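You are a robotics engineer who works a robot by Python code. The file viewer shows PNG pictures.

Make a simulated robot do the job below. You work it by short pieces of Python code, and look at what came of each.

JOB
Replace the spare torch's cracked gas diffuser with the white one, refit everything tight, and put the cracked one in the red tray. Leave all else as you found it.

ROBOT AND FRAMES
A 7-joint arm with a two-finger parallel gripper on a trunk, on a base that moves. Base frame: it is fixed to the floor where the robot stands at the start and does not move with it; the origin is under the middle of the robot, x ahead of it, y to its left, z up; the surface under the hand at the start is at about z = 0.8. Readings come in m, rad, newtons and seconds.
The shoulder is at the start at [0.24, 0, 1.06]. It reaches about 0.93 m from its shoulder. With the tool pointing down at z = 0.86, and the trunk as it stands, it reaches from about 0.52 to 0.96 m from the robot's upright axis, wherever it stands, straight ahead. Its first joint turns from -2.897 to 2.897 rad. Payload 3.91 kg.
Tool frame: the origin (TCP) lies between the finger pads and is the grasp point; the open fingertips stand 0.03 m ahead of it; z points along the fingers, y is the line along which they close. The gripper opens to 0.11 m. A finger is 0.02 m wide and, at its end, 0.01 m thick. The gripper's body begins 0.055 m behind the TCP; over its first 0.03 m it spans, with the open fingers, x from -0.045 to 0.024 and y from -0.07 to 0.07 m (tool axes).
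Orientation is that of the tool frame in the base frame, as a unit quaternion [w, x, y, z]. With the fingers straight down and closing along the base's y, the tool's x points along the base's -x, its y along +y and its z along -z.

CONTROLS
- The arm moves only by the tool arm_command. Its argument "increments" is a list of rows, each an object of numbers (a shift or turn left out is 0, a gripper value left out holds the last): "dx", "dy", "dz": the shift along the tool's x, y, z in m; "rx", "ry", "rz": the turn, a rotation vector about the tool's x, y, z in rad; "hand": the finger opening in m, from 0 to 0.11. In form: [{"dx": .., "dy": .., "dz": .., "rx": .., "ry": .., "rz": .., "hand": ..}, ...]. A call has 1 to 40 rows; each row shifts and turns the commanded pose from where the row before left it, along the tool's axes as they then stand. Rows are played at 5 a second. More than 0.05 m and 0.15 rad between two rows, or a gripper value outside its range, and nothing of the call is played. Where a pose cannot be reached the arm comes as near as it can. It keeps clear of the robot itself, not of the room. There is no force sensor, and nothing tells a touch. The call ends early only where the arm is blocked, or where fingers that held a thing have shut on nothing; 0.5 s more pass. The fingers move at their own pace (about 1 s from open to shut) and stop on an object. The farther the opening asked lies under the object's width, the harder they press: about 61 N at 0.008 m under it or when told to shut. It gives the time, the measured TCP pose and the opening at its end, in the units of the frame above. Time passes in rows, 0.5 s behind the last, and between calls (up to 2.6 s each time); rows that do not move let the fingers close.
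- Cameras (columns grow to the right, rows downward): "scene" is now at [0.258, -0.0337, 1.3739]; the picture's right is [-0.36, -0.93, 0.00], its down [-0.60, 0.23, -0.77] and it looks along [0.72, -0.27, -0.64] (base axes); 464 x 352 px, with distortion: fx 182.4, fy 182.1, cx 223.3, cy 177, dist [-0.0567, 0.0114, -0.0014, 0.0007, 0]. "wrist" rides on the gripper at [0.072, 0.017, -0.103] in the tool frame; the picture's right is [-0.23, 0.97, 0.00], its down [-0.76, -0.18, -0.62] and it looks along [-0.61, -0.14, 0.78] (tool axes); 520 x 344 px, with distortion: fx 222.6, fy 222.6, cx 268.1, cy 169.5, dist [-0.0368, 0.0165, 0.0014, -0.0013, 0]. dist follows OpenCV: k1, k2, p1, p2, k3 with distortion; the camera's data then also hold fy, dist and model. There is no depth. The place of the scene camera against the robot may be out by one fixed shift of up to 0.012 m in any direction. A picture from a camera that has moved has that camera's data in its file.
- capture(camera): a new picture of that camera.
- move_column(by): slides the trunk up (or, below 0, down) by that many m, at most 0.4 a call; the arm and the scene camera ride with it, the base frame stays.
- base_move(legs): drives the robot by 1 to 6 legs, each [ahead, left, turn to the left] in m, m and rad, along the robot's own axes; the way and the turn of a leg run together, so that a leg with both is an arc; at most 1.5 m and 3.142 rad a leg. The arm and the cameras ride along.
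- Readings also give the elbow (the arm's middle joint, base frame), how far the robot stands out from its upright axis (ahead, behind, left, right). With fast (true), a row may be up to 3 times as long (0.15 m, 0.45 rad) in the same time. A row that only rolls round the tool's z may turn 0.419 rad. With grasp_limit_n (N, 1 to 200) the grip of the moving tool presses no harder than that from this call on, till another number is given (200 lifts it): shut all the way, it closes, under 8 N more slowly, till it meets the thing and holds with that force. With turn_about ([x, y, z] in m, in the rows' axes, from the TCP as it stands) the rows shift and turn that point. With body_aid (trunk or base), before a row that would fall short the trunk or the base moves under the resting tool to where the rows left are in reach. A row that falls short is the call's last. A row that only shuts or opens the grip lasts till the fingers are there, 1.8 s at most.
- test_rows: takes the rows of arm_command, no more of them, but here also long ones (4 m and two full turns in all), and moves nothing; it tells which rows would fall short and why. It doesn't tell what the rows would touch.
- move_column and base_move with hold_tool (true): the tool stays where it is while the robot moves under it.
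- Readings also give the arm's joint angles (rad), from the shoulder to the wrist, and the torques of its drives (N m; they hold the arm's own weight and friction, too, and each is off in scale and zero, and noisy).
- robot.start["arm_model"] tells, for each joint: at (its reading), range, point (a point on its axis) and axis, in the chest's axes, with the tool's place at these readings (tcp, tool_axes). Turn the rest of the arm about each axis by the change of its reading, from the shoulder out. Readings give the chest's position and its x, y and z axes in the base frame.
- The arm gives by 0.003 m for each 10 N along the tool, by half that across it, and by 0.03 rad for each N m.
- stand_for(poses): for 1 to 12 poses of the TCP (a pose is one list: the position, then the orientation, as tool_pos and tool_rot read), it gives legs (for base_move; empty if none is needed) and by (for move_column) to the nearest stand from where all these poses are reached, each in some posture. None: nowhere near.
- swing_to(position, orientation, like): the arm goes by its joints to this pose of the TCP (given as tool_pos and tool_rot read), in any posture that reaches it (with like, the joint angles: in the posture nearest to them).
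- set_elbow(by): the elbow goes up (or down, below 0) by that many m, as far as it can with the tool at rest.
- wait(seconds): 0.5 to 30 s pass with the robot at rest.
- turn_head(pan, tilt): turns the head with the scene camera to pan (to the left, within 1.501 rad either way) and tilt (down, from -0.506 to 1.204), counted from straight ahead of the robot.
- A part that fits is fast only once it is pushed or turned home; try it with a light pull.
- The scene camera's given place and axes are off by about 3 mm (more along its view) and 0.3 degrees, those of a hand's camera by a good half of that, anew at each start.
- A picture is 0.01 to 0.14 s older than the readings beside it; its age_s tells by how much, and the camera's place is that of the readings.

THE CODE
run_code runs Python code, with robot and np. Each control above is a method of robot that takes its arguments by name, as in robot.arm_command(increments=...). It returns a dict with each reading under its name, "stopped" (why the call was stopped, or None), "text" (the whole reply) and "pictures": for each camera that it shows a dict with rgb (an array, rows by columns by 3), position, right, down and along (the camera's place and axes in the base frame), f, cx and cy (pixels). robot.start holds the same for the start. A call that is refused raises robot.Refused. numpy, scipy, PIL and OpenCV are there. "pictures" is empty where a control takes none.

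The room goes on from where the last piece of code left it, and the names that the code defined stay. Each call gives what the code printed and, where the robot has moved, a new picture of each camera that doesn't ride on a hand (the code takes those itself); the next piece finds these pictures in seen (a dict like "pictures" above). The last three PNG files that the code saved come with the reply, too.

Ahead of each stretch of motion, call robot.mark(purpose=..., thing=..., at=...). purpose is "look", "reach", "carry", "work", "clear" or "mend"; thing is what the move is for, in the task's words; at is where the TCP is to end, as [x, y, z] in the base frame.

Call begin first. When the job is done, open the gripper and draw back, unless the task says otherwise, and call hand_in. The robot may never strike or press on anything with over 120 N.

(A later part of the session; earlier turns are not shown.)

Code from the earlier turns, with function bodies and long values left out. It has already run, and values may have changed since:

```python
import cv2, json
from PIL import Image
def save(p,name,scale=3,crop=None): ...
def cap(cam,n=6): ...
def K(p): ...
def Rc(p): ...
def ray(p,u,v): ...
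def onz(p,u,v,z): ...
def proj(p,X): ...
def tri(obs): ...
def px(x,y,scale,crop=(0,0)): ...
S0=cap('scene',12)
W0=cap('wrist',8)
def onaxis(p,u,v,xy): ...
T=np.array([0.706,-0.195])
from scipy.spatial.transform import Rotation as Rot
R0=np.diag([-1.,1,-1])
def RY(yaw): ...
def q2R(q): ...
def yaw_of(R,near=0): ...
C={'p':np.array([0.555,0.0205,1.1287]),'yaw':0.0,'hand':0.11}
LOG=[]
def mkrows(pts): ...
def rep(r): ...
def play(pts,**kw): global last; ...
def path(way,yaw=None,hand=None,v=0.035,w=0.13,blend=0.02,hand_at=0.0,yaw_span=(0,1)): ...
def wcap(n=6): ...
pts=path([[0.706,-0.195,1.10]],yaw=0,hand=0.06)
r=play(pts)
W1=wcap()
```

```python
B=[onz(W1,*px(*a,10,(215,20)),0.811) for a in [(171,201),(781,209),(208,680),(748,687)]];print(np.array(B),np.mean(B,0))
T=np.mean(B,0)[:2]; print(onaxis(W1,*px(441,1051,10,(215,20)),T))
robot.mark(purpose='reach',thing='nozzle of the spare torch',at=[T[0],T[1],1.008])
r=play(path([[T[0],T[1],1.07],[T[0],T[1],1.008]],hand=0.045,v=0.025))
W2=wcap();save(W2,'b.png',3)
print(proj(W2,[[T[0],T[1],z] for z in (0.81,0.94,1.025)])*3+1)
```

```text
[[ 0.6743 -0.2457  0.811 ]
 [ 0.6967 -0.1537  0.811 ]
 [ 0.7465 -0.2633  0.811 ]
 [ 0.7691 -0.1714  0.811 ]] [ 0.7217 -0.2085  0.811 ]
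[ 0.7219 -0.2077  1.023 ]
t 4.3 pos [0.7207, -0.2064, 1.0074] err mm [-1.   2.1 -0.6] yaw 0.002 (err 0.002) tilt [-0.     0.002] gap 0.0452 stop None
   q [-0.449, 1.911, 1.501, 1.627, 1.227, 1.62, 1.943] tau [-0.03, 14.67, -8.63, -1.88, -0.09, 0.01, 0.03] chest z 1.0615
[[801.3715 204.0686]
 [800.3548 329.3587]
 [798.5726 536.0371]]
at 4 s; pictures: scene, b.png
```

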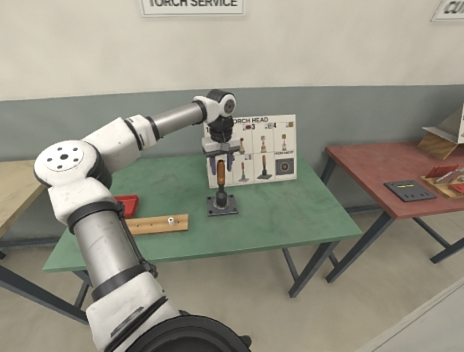

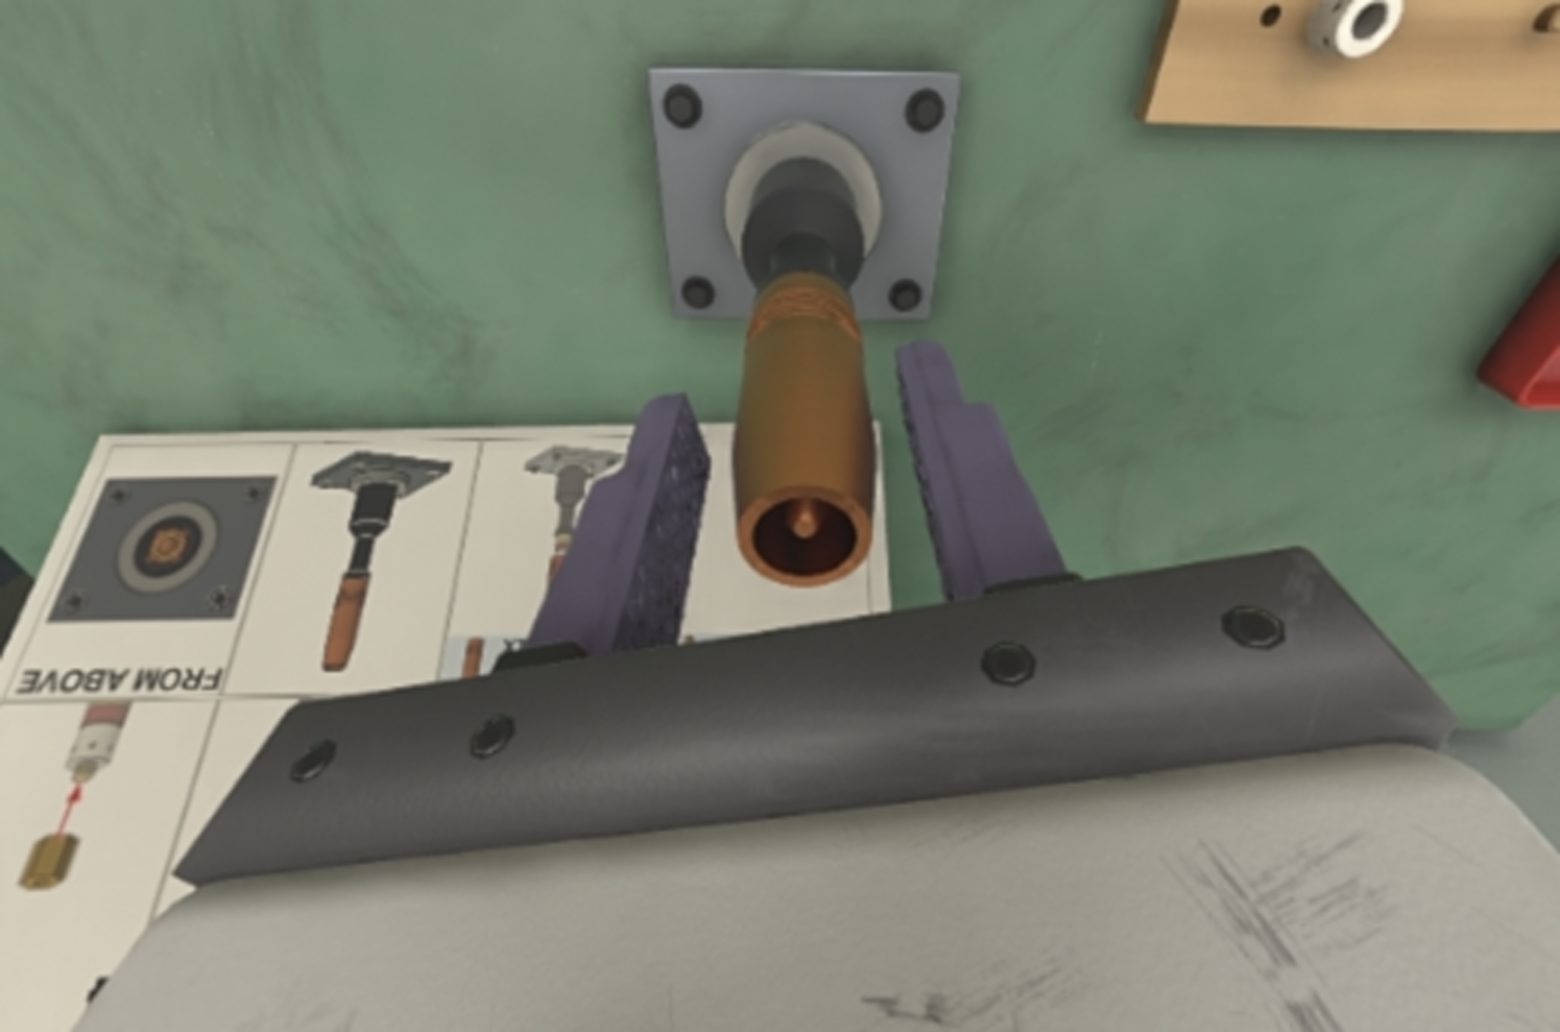

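```python
W0['C']={'p':np.array([0.555,0.0205,1.1287]),'yaw':0.0};W0['tp']=np.array([0.5549,0.0205,1.1286]);W0['tR']=q2R([0,-0.001,1,0]);W0['gap']=0.11
for W in (W0,W1,W2):
    print(RY(0).T@(W['position']-W['C']['p']), W['tR'].T@(W['position']-W['tp']), Rot.from_matrix(RY(0).T@Rc(W)).as_rotvec())
HR=Rot.from_matrix([RY(0).T@Rc(W) for W in (W0,W1,W2)]).mean().as_matrix(); Ht=np.array([0.072,0.017,-0.103])
def toolcam(W,HR_=None,Ht_=None):
    HR_=HR if HR_ is None else HR_; Ht_=Ht if Ht_ is None else Ht_
    p=dict(W);p['position']=Ht_.copy();p['right'],p['down'],p['along']=HR_.T;return p
tc=toolcam(W2)
def draw(W,Xs,name,scale,crop,cam=None,col=(255,0,0)):
    im=cv2.resize(np.ascontiguousarray(W['rgb'][crop[1]:crop[3],crop[0]:crop[2]]),None,fx=scale,fy=scale,interpolation=cv2.INTER_CUBIC)
    for u,v in proj(cam or W,Xs):
        cv2.circle(im,(int(round((u-crop[0]+.5)*scale-.5)),int(round((v-crop[1]+.5)*scale-.5))),2,col,-1)
    Image.fromarray(im).save(name)
def fing(g): return [[x,s*g/2,z] for x in (-.01,0,.01) for s in(-1,1) for z in (0.03,0.02,0.01,0)]+[[0,0,z] for z in (-0.015,0,0.03,0.07,0.197)]
draw(W2,fing(0.045),'a.png',8,(180,50,360,210),tc)
draw(W0,fing(0.11),'b.png',6,(140,90,420,220),tc)
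```

```text
[ 0.0728  0.017  -0.1025] [ 0.0727  0.0171 -0.1026] [-0.4794 -0.6022  1.7245]
[ 0.0722  0.0162 -0.1035] [ 0.0739  0.0166 -0.104 ] [-0.479  -0.6012  1.7224]
[ 0.0718  0.0176 -0.1024] [ 0.0708  0.0158 -0.103 ] [-0.4809 -0.6016  1.7231]
at 4 s; pictures: a.png, b.png
```

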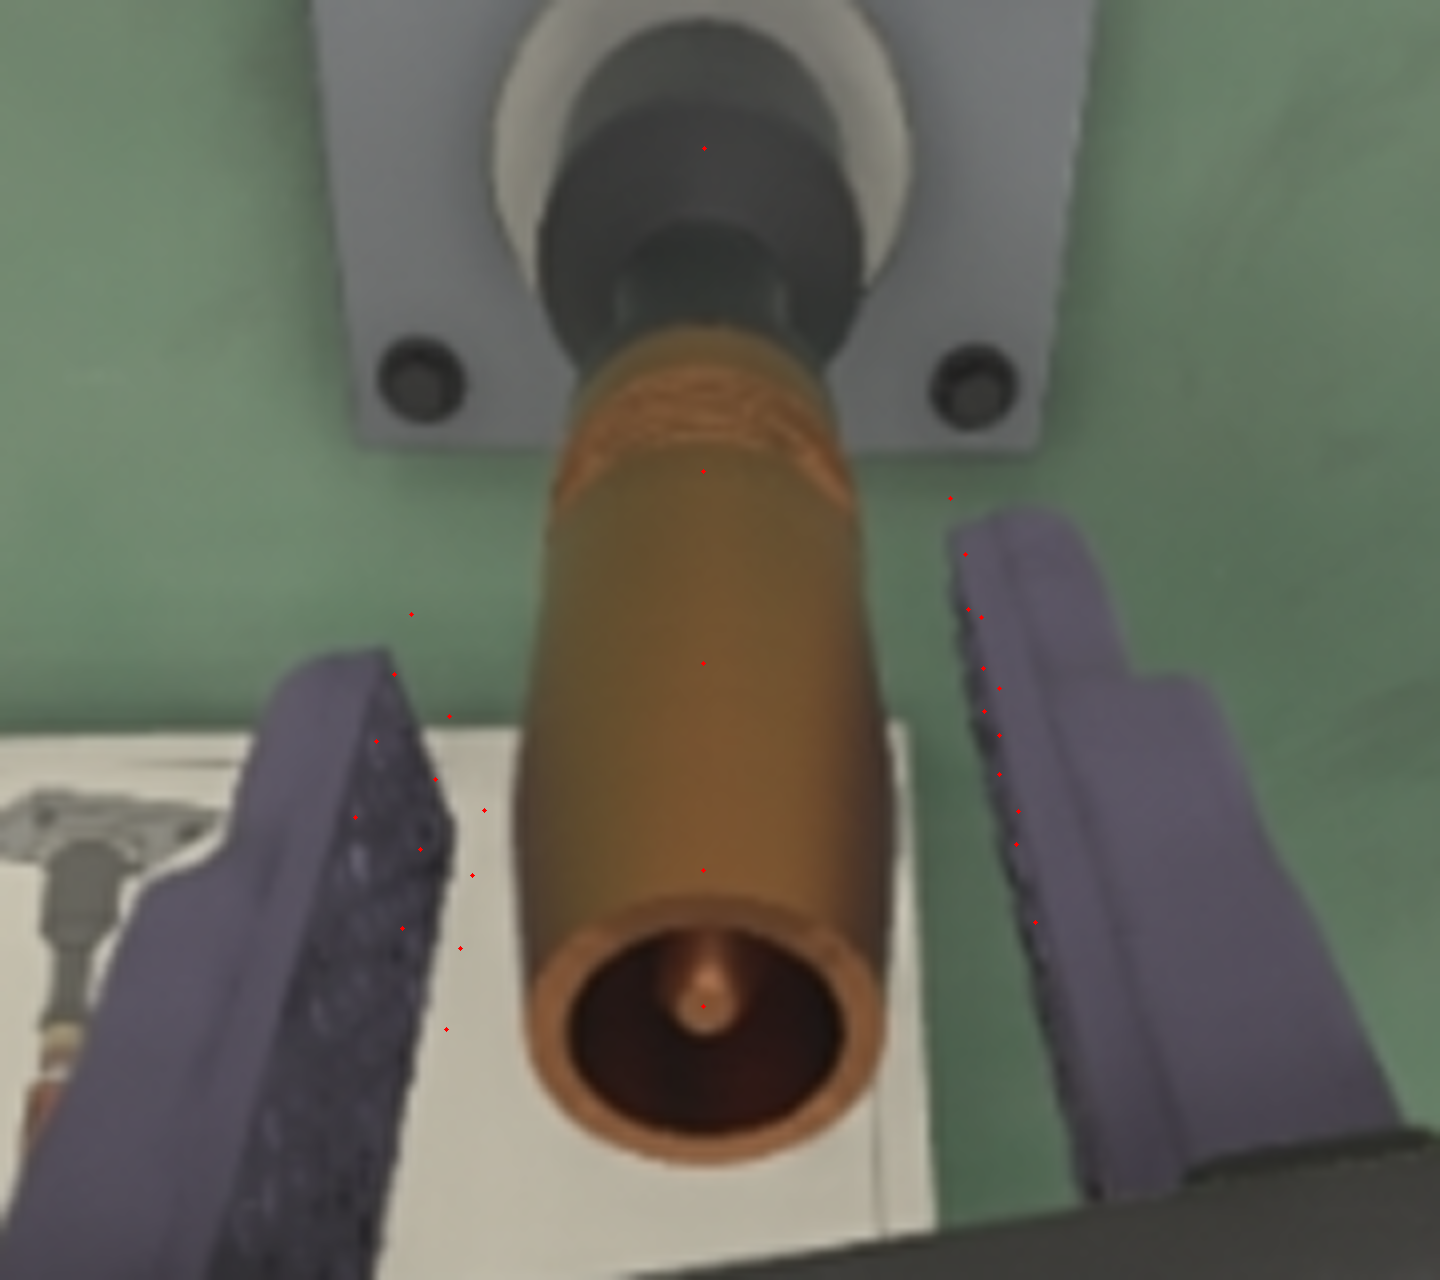

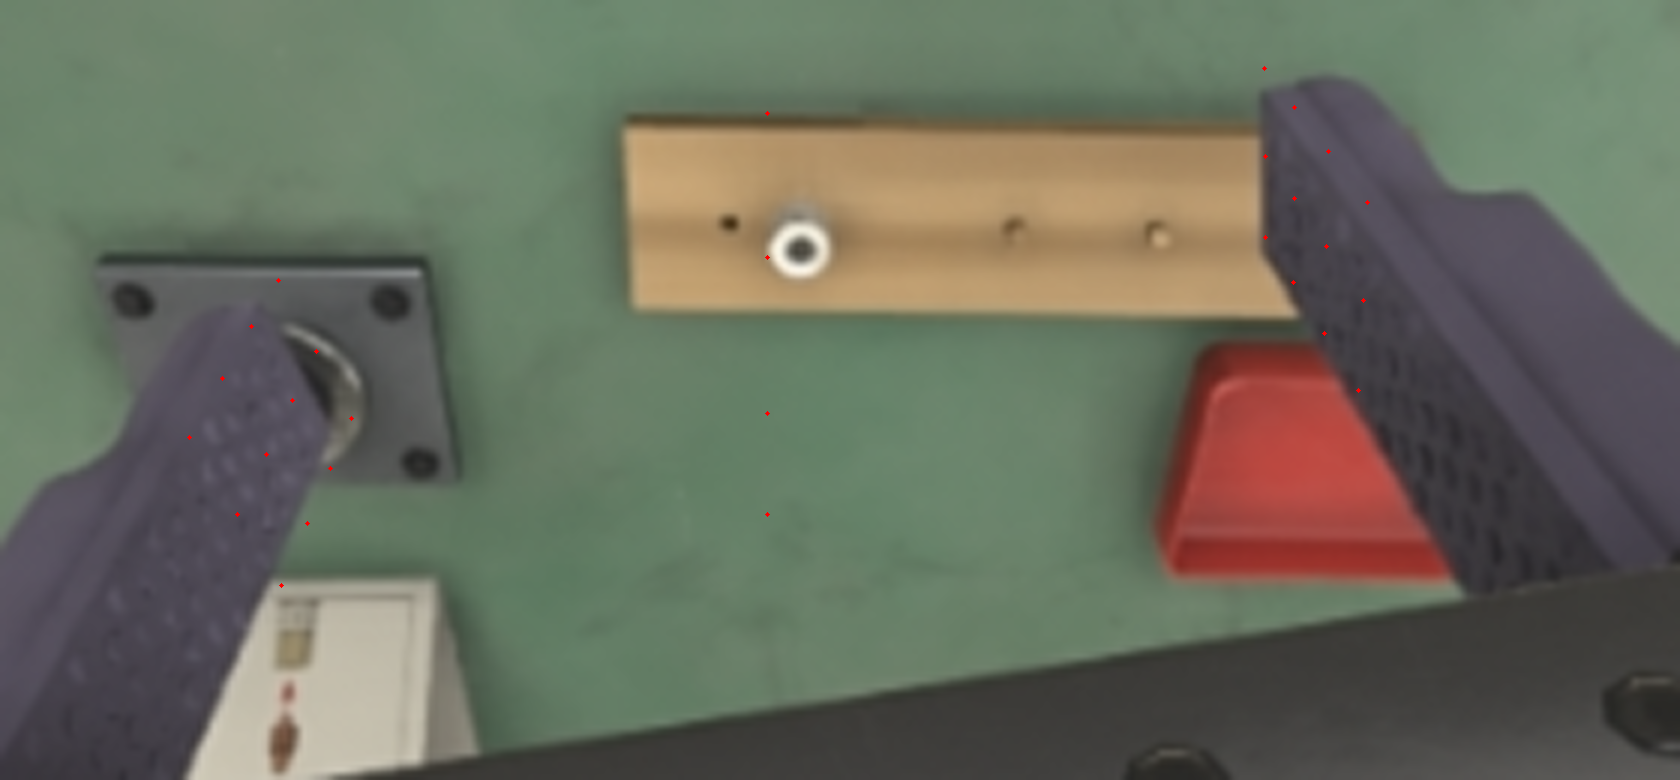

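```python
from scipy.optimize import least_squares
obs=[(0.045,1,-1,px(386,648,8,(180,50))),(0.045,-1,-1,px(458,828,8,(180,50))),(0.045,1,1,px(947,526,8,(180,50))),
(0.11,1,-1,px(256,302,6,(140,90))),(0.11,-1,-1,px(331,428,6,(140,90))),(0.11,1,1,px(1260,92,6,(140,90))),(0.11,-1,1,px(1262,252,6,(140,90))),
(0.06,1,-1,px(652,399,3)),(0.06,-1,-1,px(681,464,3)),(0.06,1,1,px(931,341,3))]
def res(x):
    c=toolcam(W2,HR,Ht+x[:3])
    return np.concatenate([proj(c,[sx*x[3],sy*(g/2+x[4]),0.03])[0]-np.array(uv) for g,sx,sy,uv in obs])
s=least_squares(res,[0,0,0,0.01,0]);print(s.x,s.fun.round(1))
```

```text
[0.0012 0.0017 0.0011 0.0094 0.001 ] [-0.1 -0.2 -0.3 -0.  -0.1  0.2  0.8  0.2 -0.2  0.5  0.2 -0.2  0.1 -0.8
  0.1  0.  -0.1  0.7 -0.4 -0.3]
at 4 s; pictures: none, as the robot has not moved
```

```python
T=np.array([0.7209,-0.2068])
robot.mark(purpose='reach',thing='nozzle of the spare torch',at=[T[0],T[1],1.006])
r=play([([T[0],T[1],1.006],0,None),([T[0],T[1],1.006],0,0.0)],grasp_limit_n=50)
W3=wcap()
robot.mark(purpose='work',thing='nozzle of the spare torch',at=[T[0],T[1],1.012])
r=play([([T[0],T[1],1.006+d],0,None) for d in (0.002,0.004,0.006)])
W4=wcap()
save(np.hstack([W3['rgb'][10:210,190:350],W4['rgb'][10:210,190:350]]),'b.png',5)
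print(W3['position'],W4['position'])
```

```text
t 5.4 pos [0.7216, -0.2057, 1.0066] err mm [0.7 1.1 0.6] yaw 0.002 (err 0.002) tilt [-0.     0.002] gap 0.0277 stop None
   q [-0.45, 1.909, 1.501, 1.632, 1.229, 1.62, 1.939] tau [0.51, 15.1, -8.54, -1.49, -0.22, -0.21, 0.06] chest z 1.0615
t 6.2 pos [0.7218, -0.2061, 1.0066] err mm [ 0.9  0.7 -5.4] yaw 0.002 (err 0.002) tilt [-0.004  0.008] gap 0.0276 stop None
   q [-0.449, 1.913, 1.501, 1.628, 1.225, 1.627, 1.939] tau [1.41, 19.7, -13.75, -3.84, -0.35, -0.37, 0.08] chest z 1.0604
[ 0.6482 -0.1899  1.1094] [ 0.6477 -0.1922  1.1091]
at 6 s; pictures: scene, b.png
```

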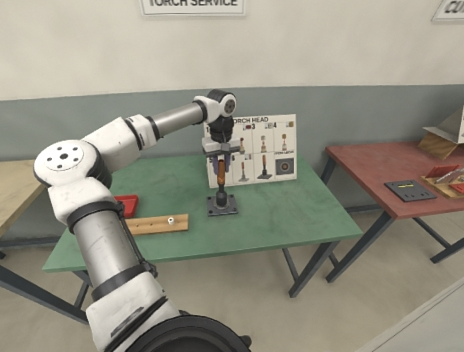

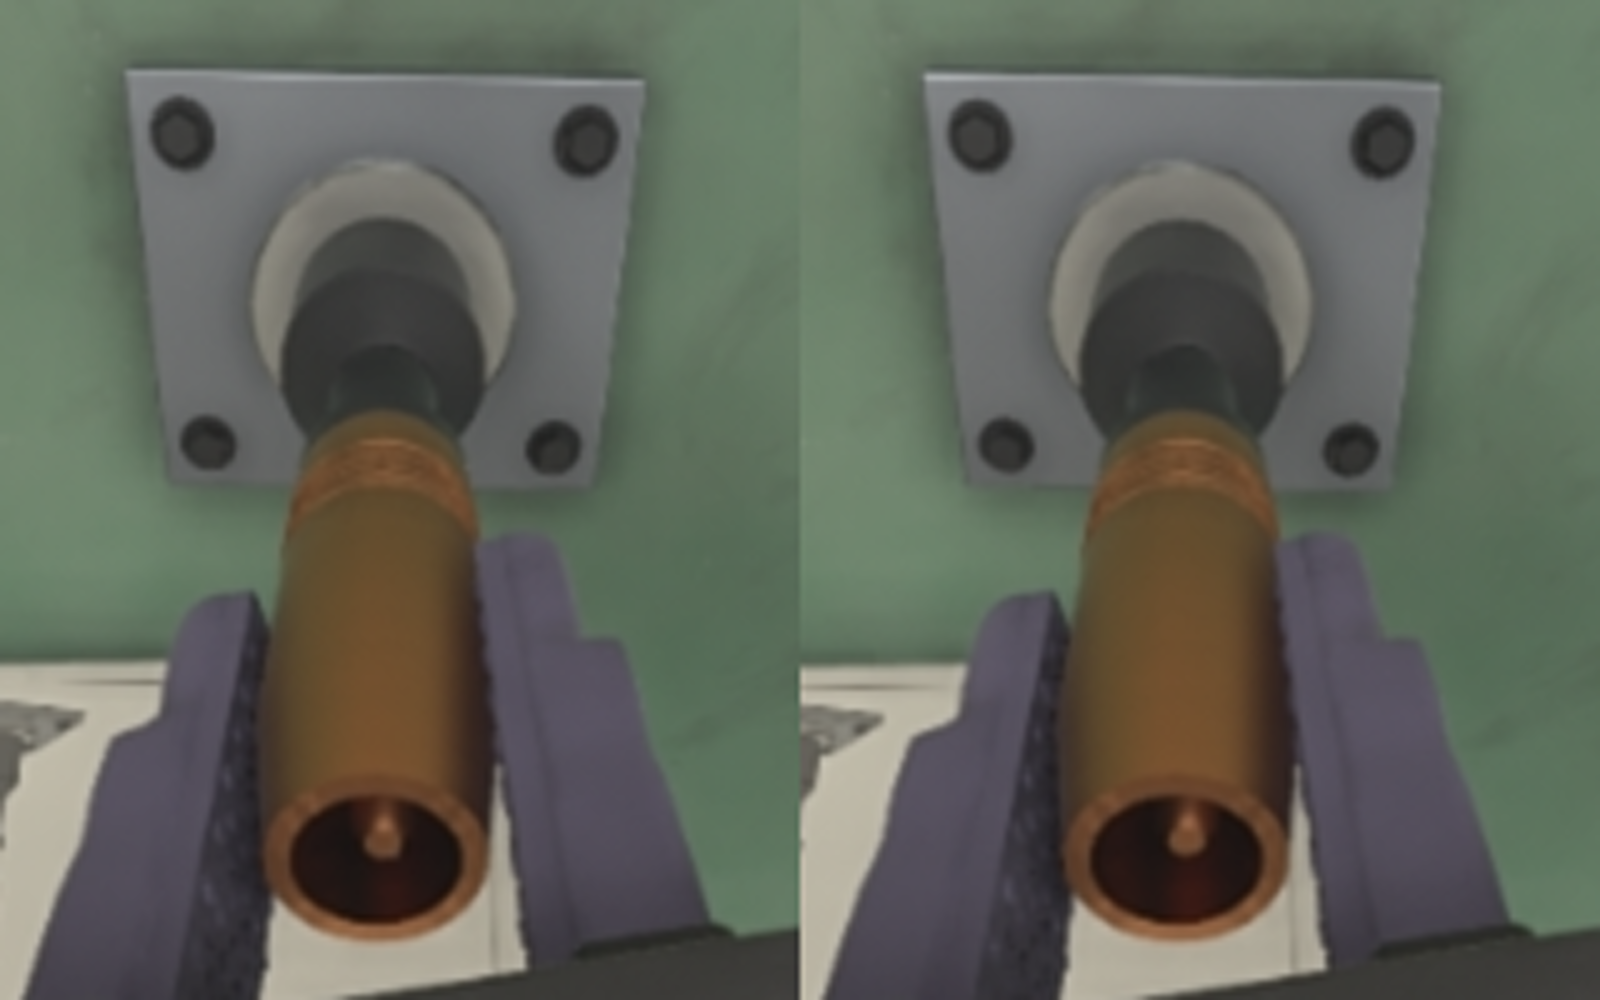

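```python
robot.mark(purpose='work',thing='nozzle of the spare torch',at=[T[0],T[1],1.009])
pts=[([T[0],T[1],1.009],y,None) for y in (0.04,0.14,0.34,0.6,0.85,1.0)]
r=play(pts)
W5=wcap();save(W5,'b.png',3)
```

```text
t 7.8 pos [0.7224, -0.2051, 1.0092] err mm [1.5 1.7 0.2] yaw 0.994 (err -0.006) tilt [0.003 0.004] gap 0.0276 stop None
   q [-0.45, 1.909, 1.491, 1.63, 1.23, 1.63, 0.944] tau [1.6, 15.16, -10.46, -1.03, -0.8, -0.42, -0.08] chest z 1.0602
at 8 s; pictures: scene, b.png
```

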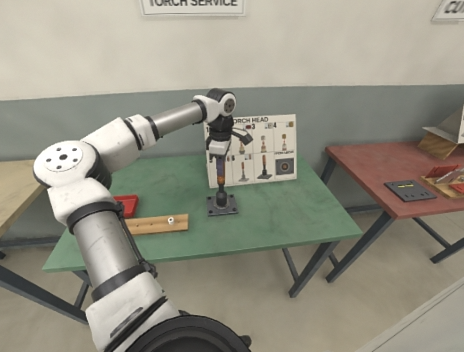

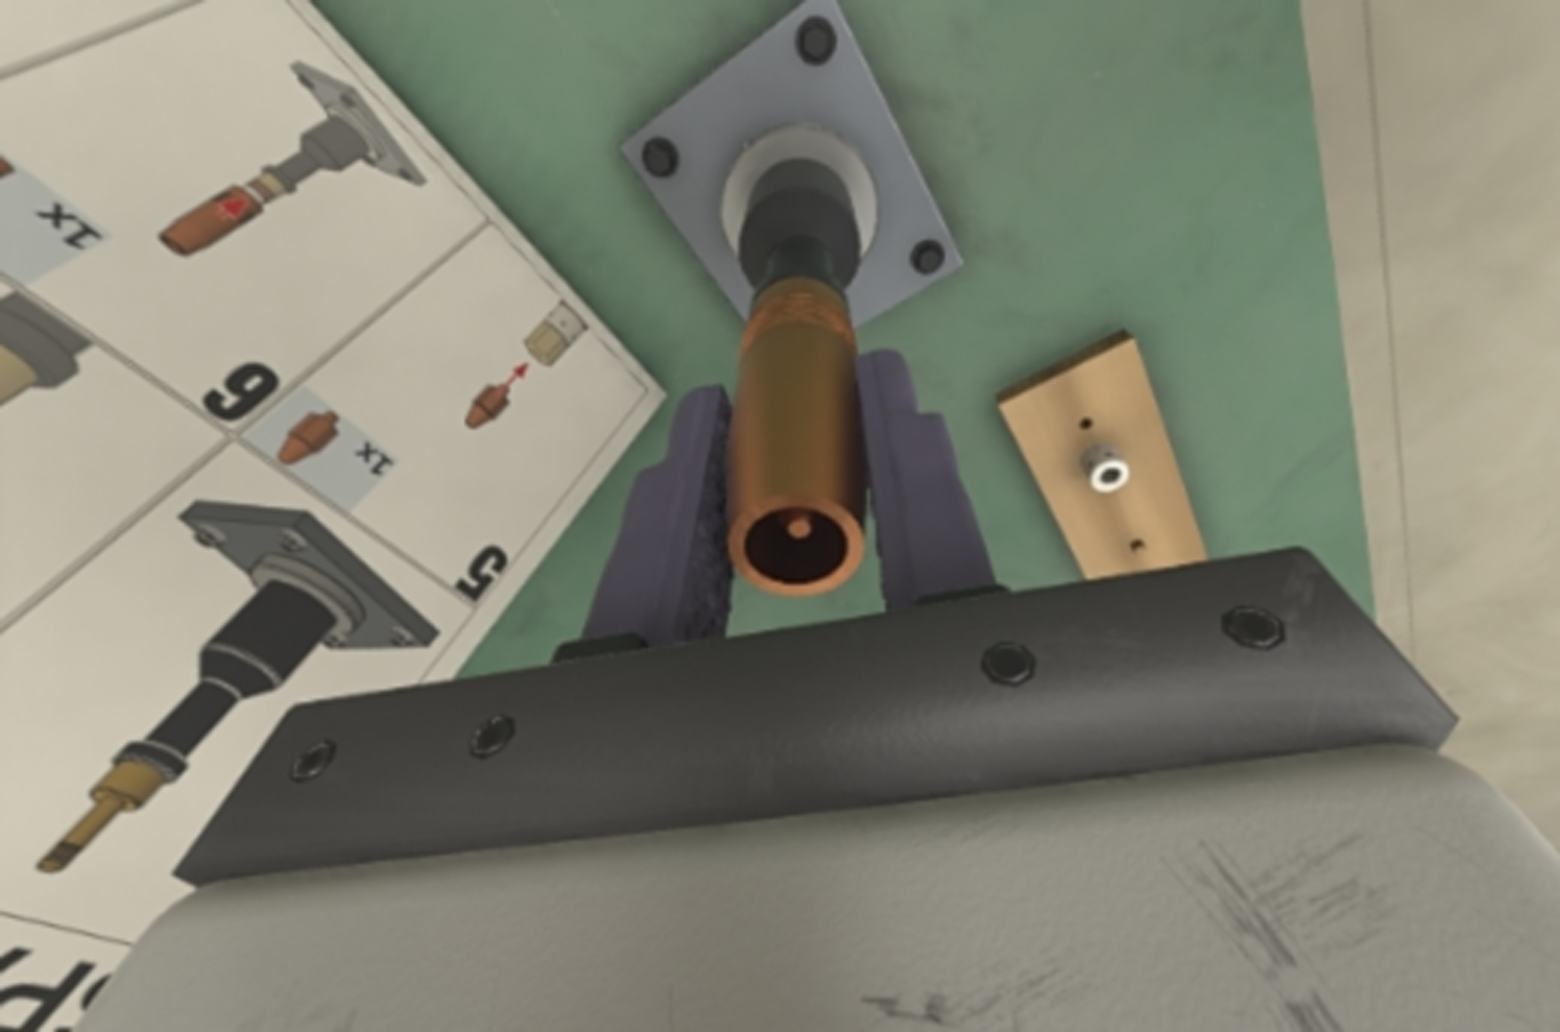

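```python
from scipy.ndimage import map_coordinates, gaussian_filter
def gray(W):
    if 'g' not in W: W['g']=(W['rgb'].astype(float))
    return W['g']
def samp(W,uv):
    g=gray(W); return np.stack([map_coordinates(g[...,k],[uv[...,1],uv[...,0]],order=3,mode='nearest',prefilter=False) for k in range(3)],-1)
def circ(c,r,a): return np.c_[c[0]+r*np.cos(a),c[1]+r*np.sin(a),np.full(len(a),c[2])]
def edges(W,uv,n,rng=2.0,sign=0):
    ts=np.arange(-rng-.5,rng+.51,0.1); v=samp(W,uv[:,None,:]+ts[None,:,None]*n[:,None,:])
    d=v[:,10:]-v[:,:-10]; tt=ts[5:-5]
    g=np.linalg.norm(d,axis=-1) if sign==0 else sign*d.sum(-1)/1.73
    i=g.argmax(1); ok=(i>0)&(i<len(tt)-1)
    return uv+tt[i][:,None]*n, np.where(ok,g.max(1),0)
def fitcirc(W,cam,c,r,sign=0,a=None,fixr=False,rngs=(2.5,1.5,1.0),ming=4):
    """horizontal circle at height c[2] in cam's frame; sign=+1: brighter outside"""
    a=np.linspace(0,2*np.pi,48,endpoint=False) if a is None else a
    c=np.array(c,float)
    for rng in rngs:
        uv=proj(cam,circ(c,r,a));t=proj(cam,circ(c,r,a+.01))-uv;n=np.c_[t[:,1],-t[:,0]];n/=np.linalg.norm(n,axis=1)[:,None]
        n*=np.sign(((uv-proj(cam,c))*n).sum(1))[:,None]
        e,g=edges(W,uv,n,rng,sign);ok=(g>ming)&(uv[:,0]>1)&(uv[:,0]<W['rgb'].shape[1]-2)&(uv[:,1]>1)
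        if ok.sum()<6: return None
        P=np.array([onz(cam,*q,c[2]) for q in e[ok]])[:,:2]
        s=least_squares(lambda x:(np.linalg.norm(P-x[:2],axis=1)-(r if fixr else x[2]))*1e3,[c[0],c[1],r],loss='soft_l1',f_scale=0.15,x_scale=1e-3)
        c[:2]=s.x[:2]
        if not fixr: r=s.x[2]
    return c,r,float(np.sqrt(np.mean(s.fun**2))),int(ok.sum())
LM={'bFR':[0.6743,-0.2457,0.811],'bFL':[0.6967,-0.1537,0.811],'bBR':[0.7465,-0.2633,0.811],'bBL':[0.7691,-0.1714,0.811],'hole':[0.6933,-0.0263,0.8117],'white':[0.6999,-0.0024,0.8284]}
LR={'bFR':.007,'bFL':.007,'bBR':.007,'bBL':.007,'hole':.003,'white':.005}
LM={k:np.array(v) for k,v in LM.items()}
def marks(W,names,cam=None):
    cam=cam or W; W.setdefault('obs',{})
    for k in names:
        f=fitcirc(W,cam,LM[k],LR[k],1,rngs=(2.5,2,1.5,1))
        if f is None: print(k,'none');continue
        good=f[2]<0.45 and f[3]>36 and abs(f[1]-LR[k])<0.0012
        print('  ',k,f[0],'r %.4f rms %.2f n %d'%f[1:],good)
        if good: W['obs'][k]=proj(cam,f[0])[0]
bolts=['bFR','bFL','bBR','bBL']
for W,nm in [(W0,['bFR','bFL','bBL','hole','white']),(W1,list(LM)),(W2,bolts+['hole']),(W3,bolts+['hole']),(W4,bolts+['hole']),(W5,['bFR','bFL','bBR','hole','white'])]:
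    print('img');marks(W,nm)
save(W5,'a.png',7,(60,90,240,180))
```

```text
img
   bFR [ 0.6733 -0.2462  0.811 ] r 0.0075 rms 0.39 n 48 True
   bFL [ 0.696  -0.1546  0.811 ] r 0.0074 rms 0.78 n 45 False
   bBL [ 0.7686 -0.1726  0.811 ] r 0.0076 rms 0.58 n 48 False
   hole [ 0.693  -0.0262  0.8117] r 0.0028 rms 0.07 n 48 True
   white [ 0.7001 -0.0027  0.8284] r 0.0047 rms 0.10 n 48 True
img
   bFR [ 0.6743 -0.2457  0.811 ] r 0.0074 rms 0.14 n 48 True
   bFL [ 0.6968 -0.1536  0.811 ] r 0.0074 rms 0.12 n 48 True
   bBR [ 0.7466 -0.2634  0.811 ] r 0.0075 rms 0.13 n 48 True
   bBL [ 0.7693 -0.1714  0.811 ] r 0.0074 rms 0.12 n 48 True
   hole [ 0.6938 -0.0262  0.8117] r 0.0030 rms 0.10 n 48 True
   white [ 0.7008 -0.002   0.8284] r 0.0052 rms 0.12 n 48 True
img
   bFR [ 0.6755 -0.2454  0.811 ] r 0.0076 rms 0.09 n 48 True
   bFL [ 0.6983 -0.1534  0.811 ] r 0.0076 rms 0.09 n 48 True
   bBR [ 0.7479 -0.2634  0.811 ] r 0.0076 rms 0.08 n 48 True
   bBL [ 0.7706 -0.1714  0.811 ] r 0.0076 rms 0.13 n 48 True
   hole [ 0.6955 -0.026   0.8117] r 0.0032 rms 0.10 n 48 True
img
   bFR [ 0.6742 -0.245   0.811 ] r 0.0076 rms 0.08 n 48 True
   bFL [ 0.6971 -0.1532  0.811 ] r 0.0076 rms 0.10 n 48 True
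   bBR [ 0.7464 -0.2632  0.811 ] r 0.0076 rms 0.10 n 48 True
   bBL [ 0.7694 -0.1713  0.811 ] r 0.0076 rms 0.13 n 48 True
   hole [ 0.6946 -0.0258  0.8117] r 0.0032 rms 0.06 n 48 True
img
   bFR [ 0.6726 -0.2466  0.811 ] r 0.0075 rms 0.09 n 48 True
   bFL [ 0.6952 -0.1549  0.811 ] r 0.0075 rms 0.07 n 48 True
   bBR [ 0.7446 -0.2647  0.811 ] r 0.0075 rms 0.10 n 48 True
   bBL [ 0.7674 -0.173   0.811 ] r 0.0076 rms 0.11 n 48 True
   hole [ 0.6925 -0.0279  0.8117] r 0.0032 rms 0.06 n 48 True
img
   bFR [ 0.6762 -0.2432  0.811 ] r 0.0076 rms 0.10 n 48 True
   bFL [ 0.699  -0.1512  0.811 ] r 0.0076 rms 0.14 n 48 True
   bBR [ 0.7489 -0.2612  0.811 ] r 0.0076 rms 0.13 n 48 True
   hole [ 0.696  -0.0245  0.8117] r 0.0029 rms 0.10 n 48 True
   white [0.7025 0.0001 0.8284] r 0.0049 rms 0.10 n 48 True
at 8 s; pictures: a.png
```

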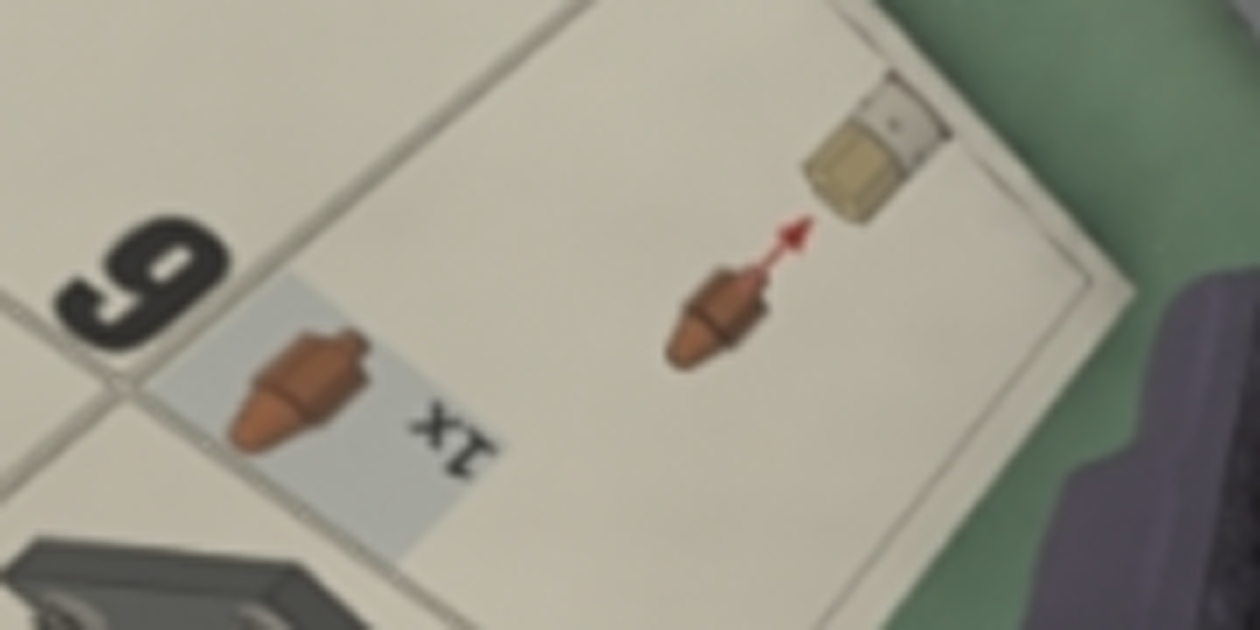

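```python
IM=[W0,W1,W2,W3,W4,W5]
for W,f in zip(IM,[1,1,1,0,0,0]): W['free']=f
# finger corner observations for the mount
FO=list(obs)
HR0=HR.copy();Ht0=np.array([0.072,0.017,-0.103])
def fastproj(W,R,t,X):
    c=(X-t)@R;x=c[:,0]/c[:,2];y=c[:,1]/c[:,2];k1,k2,p1,p2,_=W['dist'];r2=x*x+y*y;d=1+k1*r2+k2*r2*r2
    return np.c_[W['f']*(x*d+2*p1*x*y+p2*(r2+2*x*x))+W['cx'],W['fy']*(y*d+p1*(r2+2*y*y)+2*p2*x*y)+W['cy']]
def E(v): return cv2.Rodrigues(np.array(v,float))[0]
def Lg(R): return cv2.Rodrigues(R)[0][:,0] if np.trace(R)<2.99 else 0.5*np.array([R[2,1]-R[1,2],R[0,2]-R[2,0],R[1,0]-R[0,1]])
def imres(W,p,R,hr,ht,L):
    r=[(p-W['tp'])/0.0009,Lg(R@W['tR'].T)/0.002,(p+R@Ht0-W['position'])/0.0008,Lg(R@HR0@Rc(W).T)/0.0015]
    if W['free']: r+=[(p-W['C']['p'])/0.0005,Lg(R@RY(W['C']['yaw']).T)/0.002]
    ks=[k for k in W.get('obs',{}) if k in L]
    if ks: r.append(((fastproj(W,R@hr,p+R@ht,np.array([L[k] for k in ks]))-np.array([W['obs'][k] for k in ks]))/0.12).ravel())
    return np.concatenate(r)
def setcam(W,p,R):
    W['P']=p;W['R']=R;c={k:W[k] for k in ('f','fy','cx','cy','dist')};c['position']=p+R@Ht;c['right'],c['down'],c['along']=(R@HR).T;W['cam']=c
def BA(verbose=True):
    global HR,Ht
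    ks=[k for k in LM if sum(k in W.get('obs',{}) for W in IM)>=2];n=len(IM)
    def un(x):
        x=x*1e-3
        return E(x[3:6])@HR0,Ht0+x[:3],{k:LM[k]+x[10+3*i:13+3*i] for i,k in enumerate(ks)},x[10+3*len(ks):].reshape(n,6),x[6:10]
    def f(x):
        hr,ht,L,P,fg=un(x);r=[x[:3]/1.8,x[3:6]/3,x[6:10]/np.array([1,1,2,1])]
        r.append(((fastproj(W0,hr,ht,np.array([[sx*(0.01+fg[0])+fg[3],sy*(g/2+fg[1]),0.03+fg[2]] for g,sx,sy,uv in FO]))-np.array([o[3] for o in FO]))/0.6).ravel())
        for W,q in zip(IM,P): r.append(imres(W,W['tp']+q[:3],E(q[3:])@W['tR'],hr,ht,L))
        return np.concatenate(r)
    s=least_squares(f,np.zeros(10+3*len(ks)+6*n),loss='soft_l1',f_scale=2,diff_step=None)
    hr,ht,L,P,fg=un(s.x);HR,Ht=hr,ht;LM.update(L)
    sd=np.sqrt(np.diag(np.linalg.inv(s.jac.T@s.jac)))
    for W,q in zip(IM,P): setcam(W,W['tp']+q[:3],E(q[3:])@W['tR'])
    print('rms',np.sqrt(np.mean(s.fun**2)).round(2),'mount',s.x[:6].round(2),'sd',sd[:6].round(2),'fing',s.x[6:10].round(2))
    for i,k in enumerate(ks): print(k,LM[k],sd[10+3*i:13+3*i].round(2))
    print('axis',np.mean([LM[k] for k in bolts],0))
    if verbose:
        for W in IM: print('  ',W['P'],'d cmd',((W['P']-W['C']['p'])*1e3).round(1),(Lg(W['R']@RY(W['C']['yaw']).T)*1e3).round(1),'yaw %.2f'%W['C']['yaw'],W['free'])
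LM['tiptop']=np.array([0.7218,-0.207,1.021])
W1['obs']['tiptop']=np.array(px(442,1041,10,(215,20)));W2['obs']['tiptop']=np.array(px(706,1011,8,(180,50)))
W3['obs']['tiptop']=np.array(px(381,842,5,(190,10)));W4['obs']['tiptop']=np.array(px(385,841,5,(190,10)));W5['obs']['tiptop']=np.array(px(799,528,3))
BA()
save(np.hstack([W['rgb'][160:204,240:292] for W in (W2,W3,W4,W5)]),'a.png',9)
```

```text
rms 0.58 mount [ 1.34  1.5   0.55 -0.28 -1.81 -2.57] sd [0.73 0.29 1.43 1.31 1.84 1.77] fing [-0.6   1.01 -0.67 -0.21]
bFR [ 0.6741 -0.2429  0.8126] [0.74 0.49 1.84]
bFL [ 0.6965 -0.1514  0.8123] [0.74 0.43 1.89]
bBR [ 0.7462 -0.2607  0.8122] [0.78 0.56 2.02]
bBL [ 0.7696 -0.169   0.8098] [1.6  0.49 3.93]
hole [ 0.6937 -0.0239  0.8113] [0.8  0.53 1.66]
white [ 0.7002 -0.0002  0.8291] [0.81 0.53 1.65]
tiptop [ 0.721  -0.2056  1.0217] [0.66 0.33 1.52]
axis [ 0.7216 -0.206   0.8117]
   [0.5549 0.0205 1.1286] d cmd [-0.1 -0.  -0.1] [-0.2 -0.3  0.4] yaw 0.00 1
   [ 0.7063 -0.1956  1.1002] d cmd [ 0.3 -0.6  0.2] [0.9 0.3 0.2] yaw 0.00 1
   [ 0.7215 -0.2073  1.0074] d cmd [-0.2  1.2 -0.6] [ 0.7 -0.8  0.8] yaw 0.00 1
   [ 0.7209 -0.2061  1.0066] d cmd [-0.   0.7  0.6] [2.3 1.1 2.1] yaw 0.00 0
   [ 0.7211 -0.2065  1.0064] d cmd [ 0.2  0.3 -5.6] [7.9 3.8 2.2] yaw 0.00 0
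   [ 0.721  -0.2064  1.0093] d cmd [0.1 0.4 0.3] [ 2.  -0.3 -5.6] yaw 1.00 0
at 8 s; pictures: a.png
```

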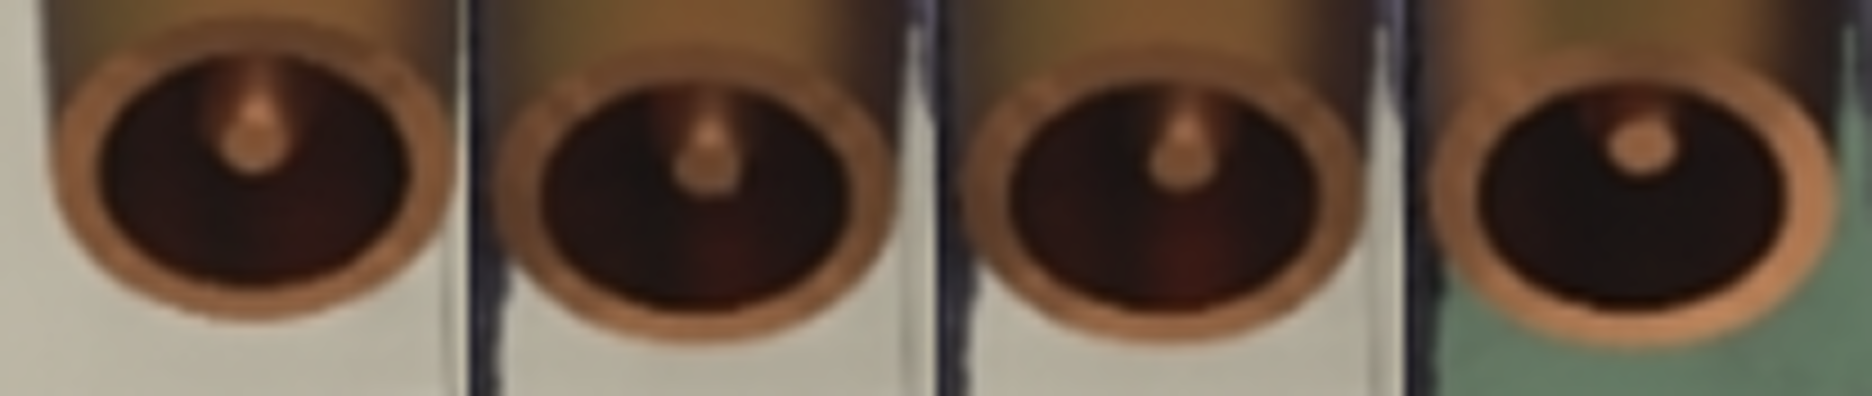

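```python
T=np.array([0.7213,-0.2059])
robot.mark(purpose='work',thing='nozzle of the spare torch',at=[T[0],T[1],1.019])
r=play(path([[T[0],T[1],1.019]],yaw=1.5))
W6=wcap();save(W6,'b.png',3)
```

```text
t 9.2 pos [0.7216, -0.2051, 1.0199] err mm [0.3 0.8 0.9] yaw 1.501 (err 0.001) tilt [-0.001 -0.001] gap 0.0276 stop None
   q [-0.452, 1.913, 1.471, 1.614, 1.222, 1.649, 0.447] tau [-0.2, 15.78, -8.8, -2.77, 0.22, -0.03, 0.02] chest z 1.0611
at 9 s; pictures: scene, b.png
```

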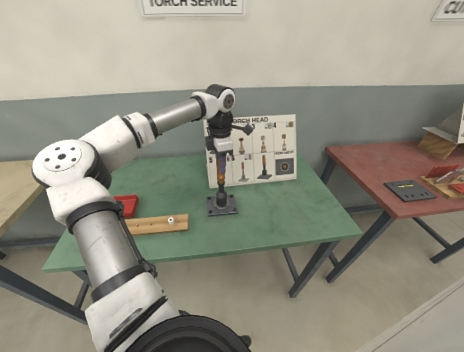

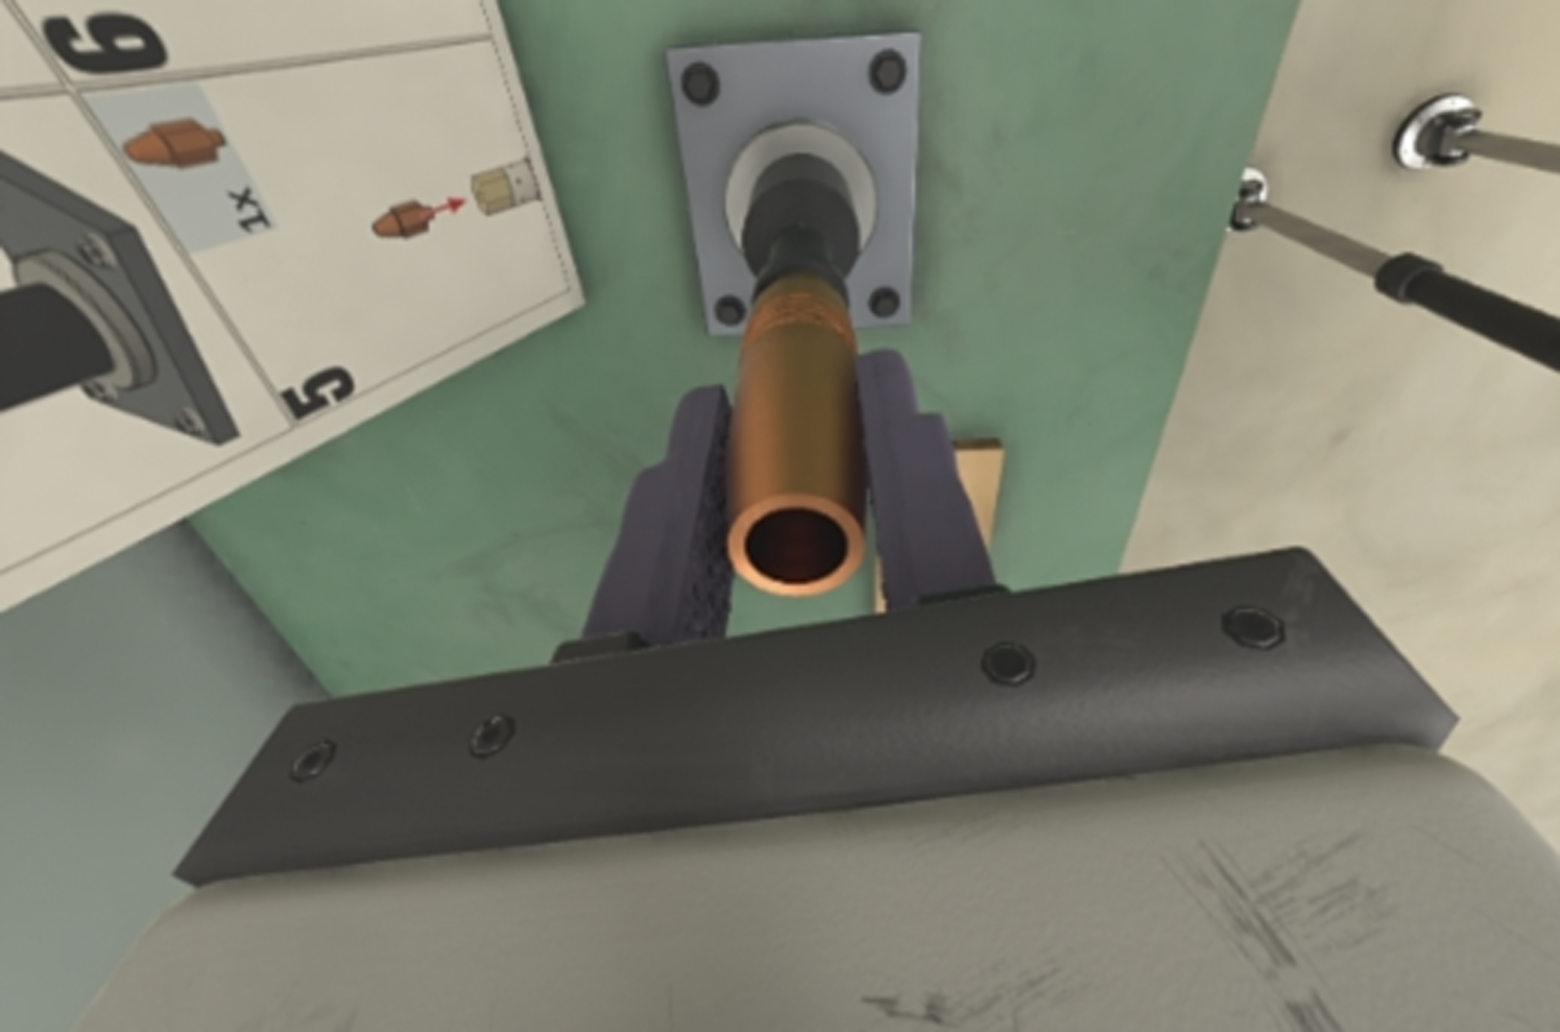

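```python
def addim(W,names,free,ba=True):
    W['free']=free; setcam(W,(W['tp']+W['position']-W['tR']@Ht0)/2,W['tR']); marks(W,names,W['cam'])
    if not any(W is q for q in IM): IM.append(W)
    if ba: BA(False); print('pose',W['P'],'d cmd',((W['P']-W['C']['p'])*1e3).round(1),(Lg(W['R']@RY(W['C']['yaw']).T)*1e3).round(1))
addim(W6,bolts,0)
def oncyl(cam,u,v,xy,r):
    o,d=ray(cam,u,v);e=o[:2]-xy;a=d[:2]@d[:2];b=e@d[:2];t=(-b-np.sqrt(max(0,b*b-a*(e@e-r*r))))/a;return o+t*d
for rr in (0.0135,0.014,0.0145): print(rr,oncyl(W3['cam'],*px(385,411,5,(190,10)),T,rr),oncyl(W1['cam'],*px(465,586,10,(215,20)),T,rr))
for W in (W1,W2,W3): print(fitcirc(W,W['cam'],[T[0],T[1],1.0245],0.009,1))
for a in [(862,192),(1214,197),(1562,200)]: print([onz(W1['cam'],*px(*a,10,(360,0)),z) for z in (0.818,0.822)])
for a,b in [((862,192),(742,290)),((1214,197),(984,298))]: print(tri([(W1['cam'],*px(*a,10,(360,0))),(W0['cam'],*px(*b,10,(235,100)))]))
# scene camera against the landmarks
so={'white':px(966,416,12,(90,185)),'hole':px(1061,444,12,(90,185)),'bFL':px(151,1247,12,(198,108)),'bFR':px(435,1218,12,(198,108)),'bBL':px(135,1082,12,(198,108)),'bBR':px(400,1059,12,(198,108))}
def scam(x,S=S0):
    c=dict(S);c['position']=S['position']+x[:3]*1e-3;c['right'],c['down'],c['along']=(E(x[3:]*1e-3)@Rc(S)).T;return c
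s=least_squares(lambda x:np.r_[x[:3]/8,x[3:]/5,(proj(scam(x),[LM[k] for k in so]+[[T[0],T[1],1.0245]])-np.array(list(so.values())+[px(274,634,12,(198,108))])).ravel()/0.3],np.zeros(6));SX=s.x;SC=scam(SX);print(SX,s.fun.round(1))
print('noz bottom',oncyl(SC,*px(279,920,12,(198,108)),T,0.014))
print(tri([(W1['cam'],*px(1562,200,10,(360,0))),(SC,*px(398,489,12,(90,185)))]))
```

```text
bFR [ 0.674  -0.2431  0.8126] r 0.0075 rms 0.12 n 48 True
   bFL [ 0.6963 -0.1515  0.8123] r 0.0075 rms 0.10 n 48 True
   bBR [ 0.746  -0.2605  0.8122] r 0.0075 rms 0.09 n 48 True
   bBL [ 0.769  -0.1683  0.8098] r 0.0075 rms 0.14 n 48 True
rms 0.58 mount [ 1.29  1.47  0.59 -0.39 -2.   -2.5 ] sd [0.64 0.28 1.43 1.21 1.71 1.76] fing [-0.6   0.99 -0.72 -0.24]
bFR [ 0.6743 -0.2429  0.8123] [0.51 0.45 1.8 ]
bFL [ 0.6967 -0.1514  0.8122] [0.5  0.39 1.83]
bBR [ 0.7462 -0.2606  0.8127] [0.53 0.48 1.89]
bBL [ 0.7688 -0.1691  0.8121] [0.56 0.41 1.92]
hole [ 0.6938 -0.0238  0.8113] [0.59 0.5  1.65]
white [ 0.7003 -0.0002  0.829 ] [0.62 0.5  1.64]
tiptop [ 0.7211 -0.2056  1.0217] [0.48 0.31 1.51]
axis [ 0.7215 -0.206   0.8123]
pose [ 0.7217 -0.2062  1.0197] d cmd [ 0.4 -0.3  0.7] [-1.8  0.6  1. ]
0.0135 [ 0.7083 -0.2023  0.9307] [ 0.7083 -0.2023  0.9303]
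0.014 [ 0.7078 -0.2022  0.9321] [ 0.7078 -0.2021  0.932 ]
0.0145 [ 0.7073 -0.2021  0.9335] [ 0.7073 -0.2019  0.9337]
(array([ 0.7211, -0.2058,  1.0245]), np.float64(0.008703351474607058), 0.06927632272825039, 48)
(array([ 0.7208, -0.2056,  1.0245]), np.float64(0.008836361662824225), 0.06157828443790232, 48)
(array([ 0.7213, -0.2062,  1.0245]), np.float64(0.008798762703397993), 0.04996714394360102, 48)
[array([0.7164, 0.0714, 0.818 ]), array([0.7155, 0.0688, 0.822 ])]
[array([0.7287, 0.1216, 0.818 ]), array([0.7277, 0.1185, 0.822 ])]
[array([0.741 , 0.1702, 0.818 ]), array([0.7399, 0.1666, 0.822 ])]
(array([0.717 , 0.0725, 0.8168]), [0.0004, 0.0004])
(array([0.7289, 0.1215, 0.8187]), [0.0004, 0.0004])
[-6.7366 -1.9875 -1.4806 -0.198   0.6439 -0.9762] [-0.8 -0.2 -0.2 -0.   0.1 -0.2  0.5 -0.1 -0.8  0.3 -0.2 -0.1  0.2  0.1
  0.   0.1  0.2 -0.5  0.1  0.3]
noz bottom [ 0.708  -0.2014  0.9302]
(array([0.7405, 0.1688, 0.8196]), [0.0, 0.0])
at 9 s; pictures: none, as the robot has not moved
```

```python
PEG3=np.array([0.7407,0.169])
pts=path([[T[0],T[1],1.135],[PEG3[0]-0.015,PEG3[1]-0.28,1.135],[PEG3[0],PEG3[1],0.99],[PEG3[0],PEG3[1],0.945]],yaw=0.0,blend=0.03,yaw_span=(0.2,0.92),v=0.03)
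print(len(pts),robot.test_rows(increments=mkrows(pts)[0])['text'])
for q in pts[:10]: print(q)
robot.mark(purpose='carry',thing='nozzle of the spare torch',at=[PEG3[0],PEG3[1],0.886])
r=play(pts)
W7=wcap();save(W7,'b.png',3);S1=cap('scene',8);save(S1,'a.png',12,(198,140,250,222))
```

```text
25 every row is in reach
(array([ 0.7213, -0.2059,  1.0214]), np.float64(1.5), None)
(array([ 0.7213, -0.2059,  1.0285]), np.float64(1.5), None)
(array([ 0.7213, -0.2059,  1.0403]), np.float64(1.5), None)
(array([ 0.7213, -0.2059,  1.0569]), np.float64(1.5), None)
(array([ 0.7213, -0.2059,  1.0782]), np.float64(1.5), None)
(array([ 0.7213, -0.2059,  1.1042]), np.float64(1.5), None)
(array([ 0.7218, -0.195 ,  1.1302]), np.float64(1.4861111111111112), None)
(array([ 0.7231, -0.1663,  1.135 ]), np.float64(1.375), None)
(array([ 0.7245, -0.1368,  1.1349]), np.float64(1.2638888888888888), None)
(array([ 0.7259, -0.1076,  1.1304]), np.float64(1.1527777777777777), None)
t 14.5 pos [0.7406, 0.1696, 0.9461] err mm [-0.1  0.6  1.1] yaw -0.002 (err -0.002) tilt [0.    0.002] gap 0.0276 stop None
   q [-1.169, 1.7, 1.457, 1.669, 1.433, 1.67, 2.627] tau [-0.87, 15.7, -9.16, -0.14, -0.01, -0.02, 0.06] chest z 1.0608
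at 15 s; pictures: scene, b.png, a.png
```

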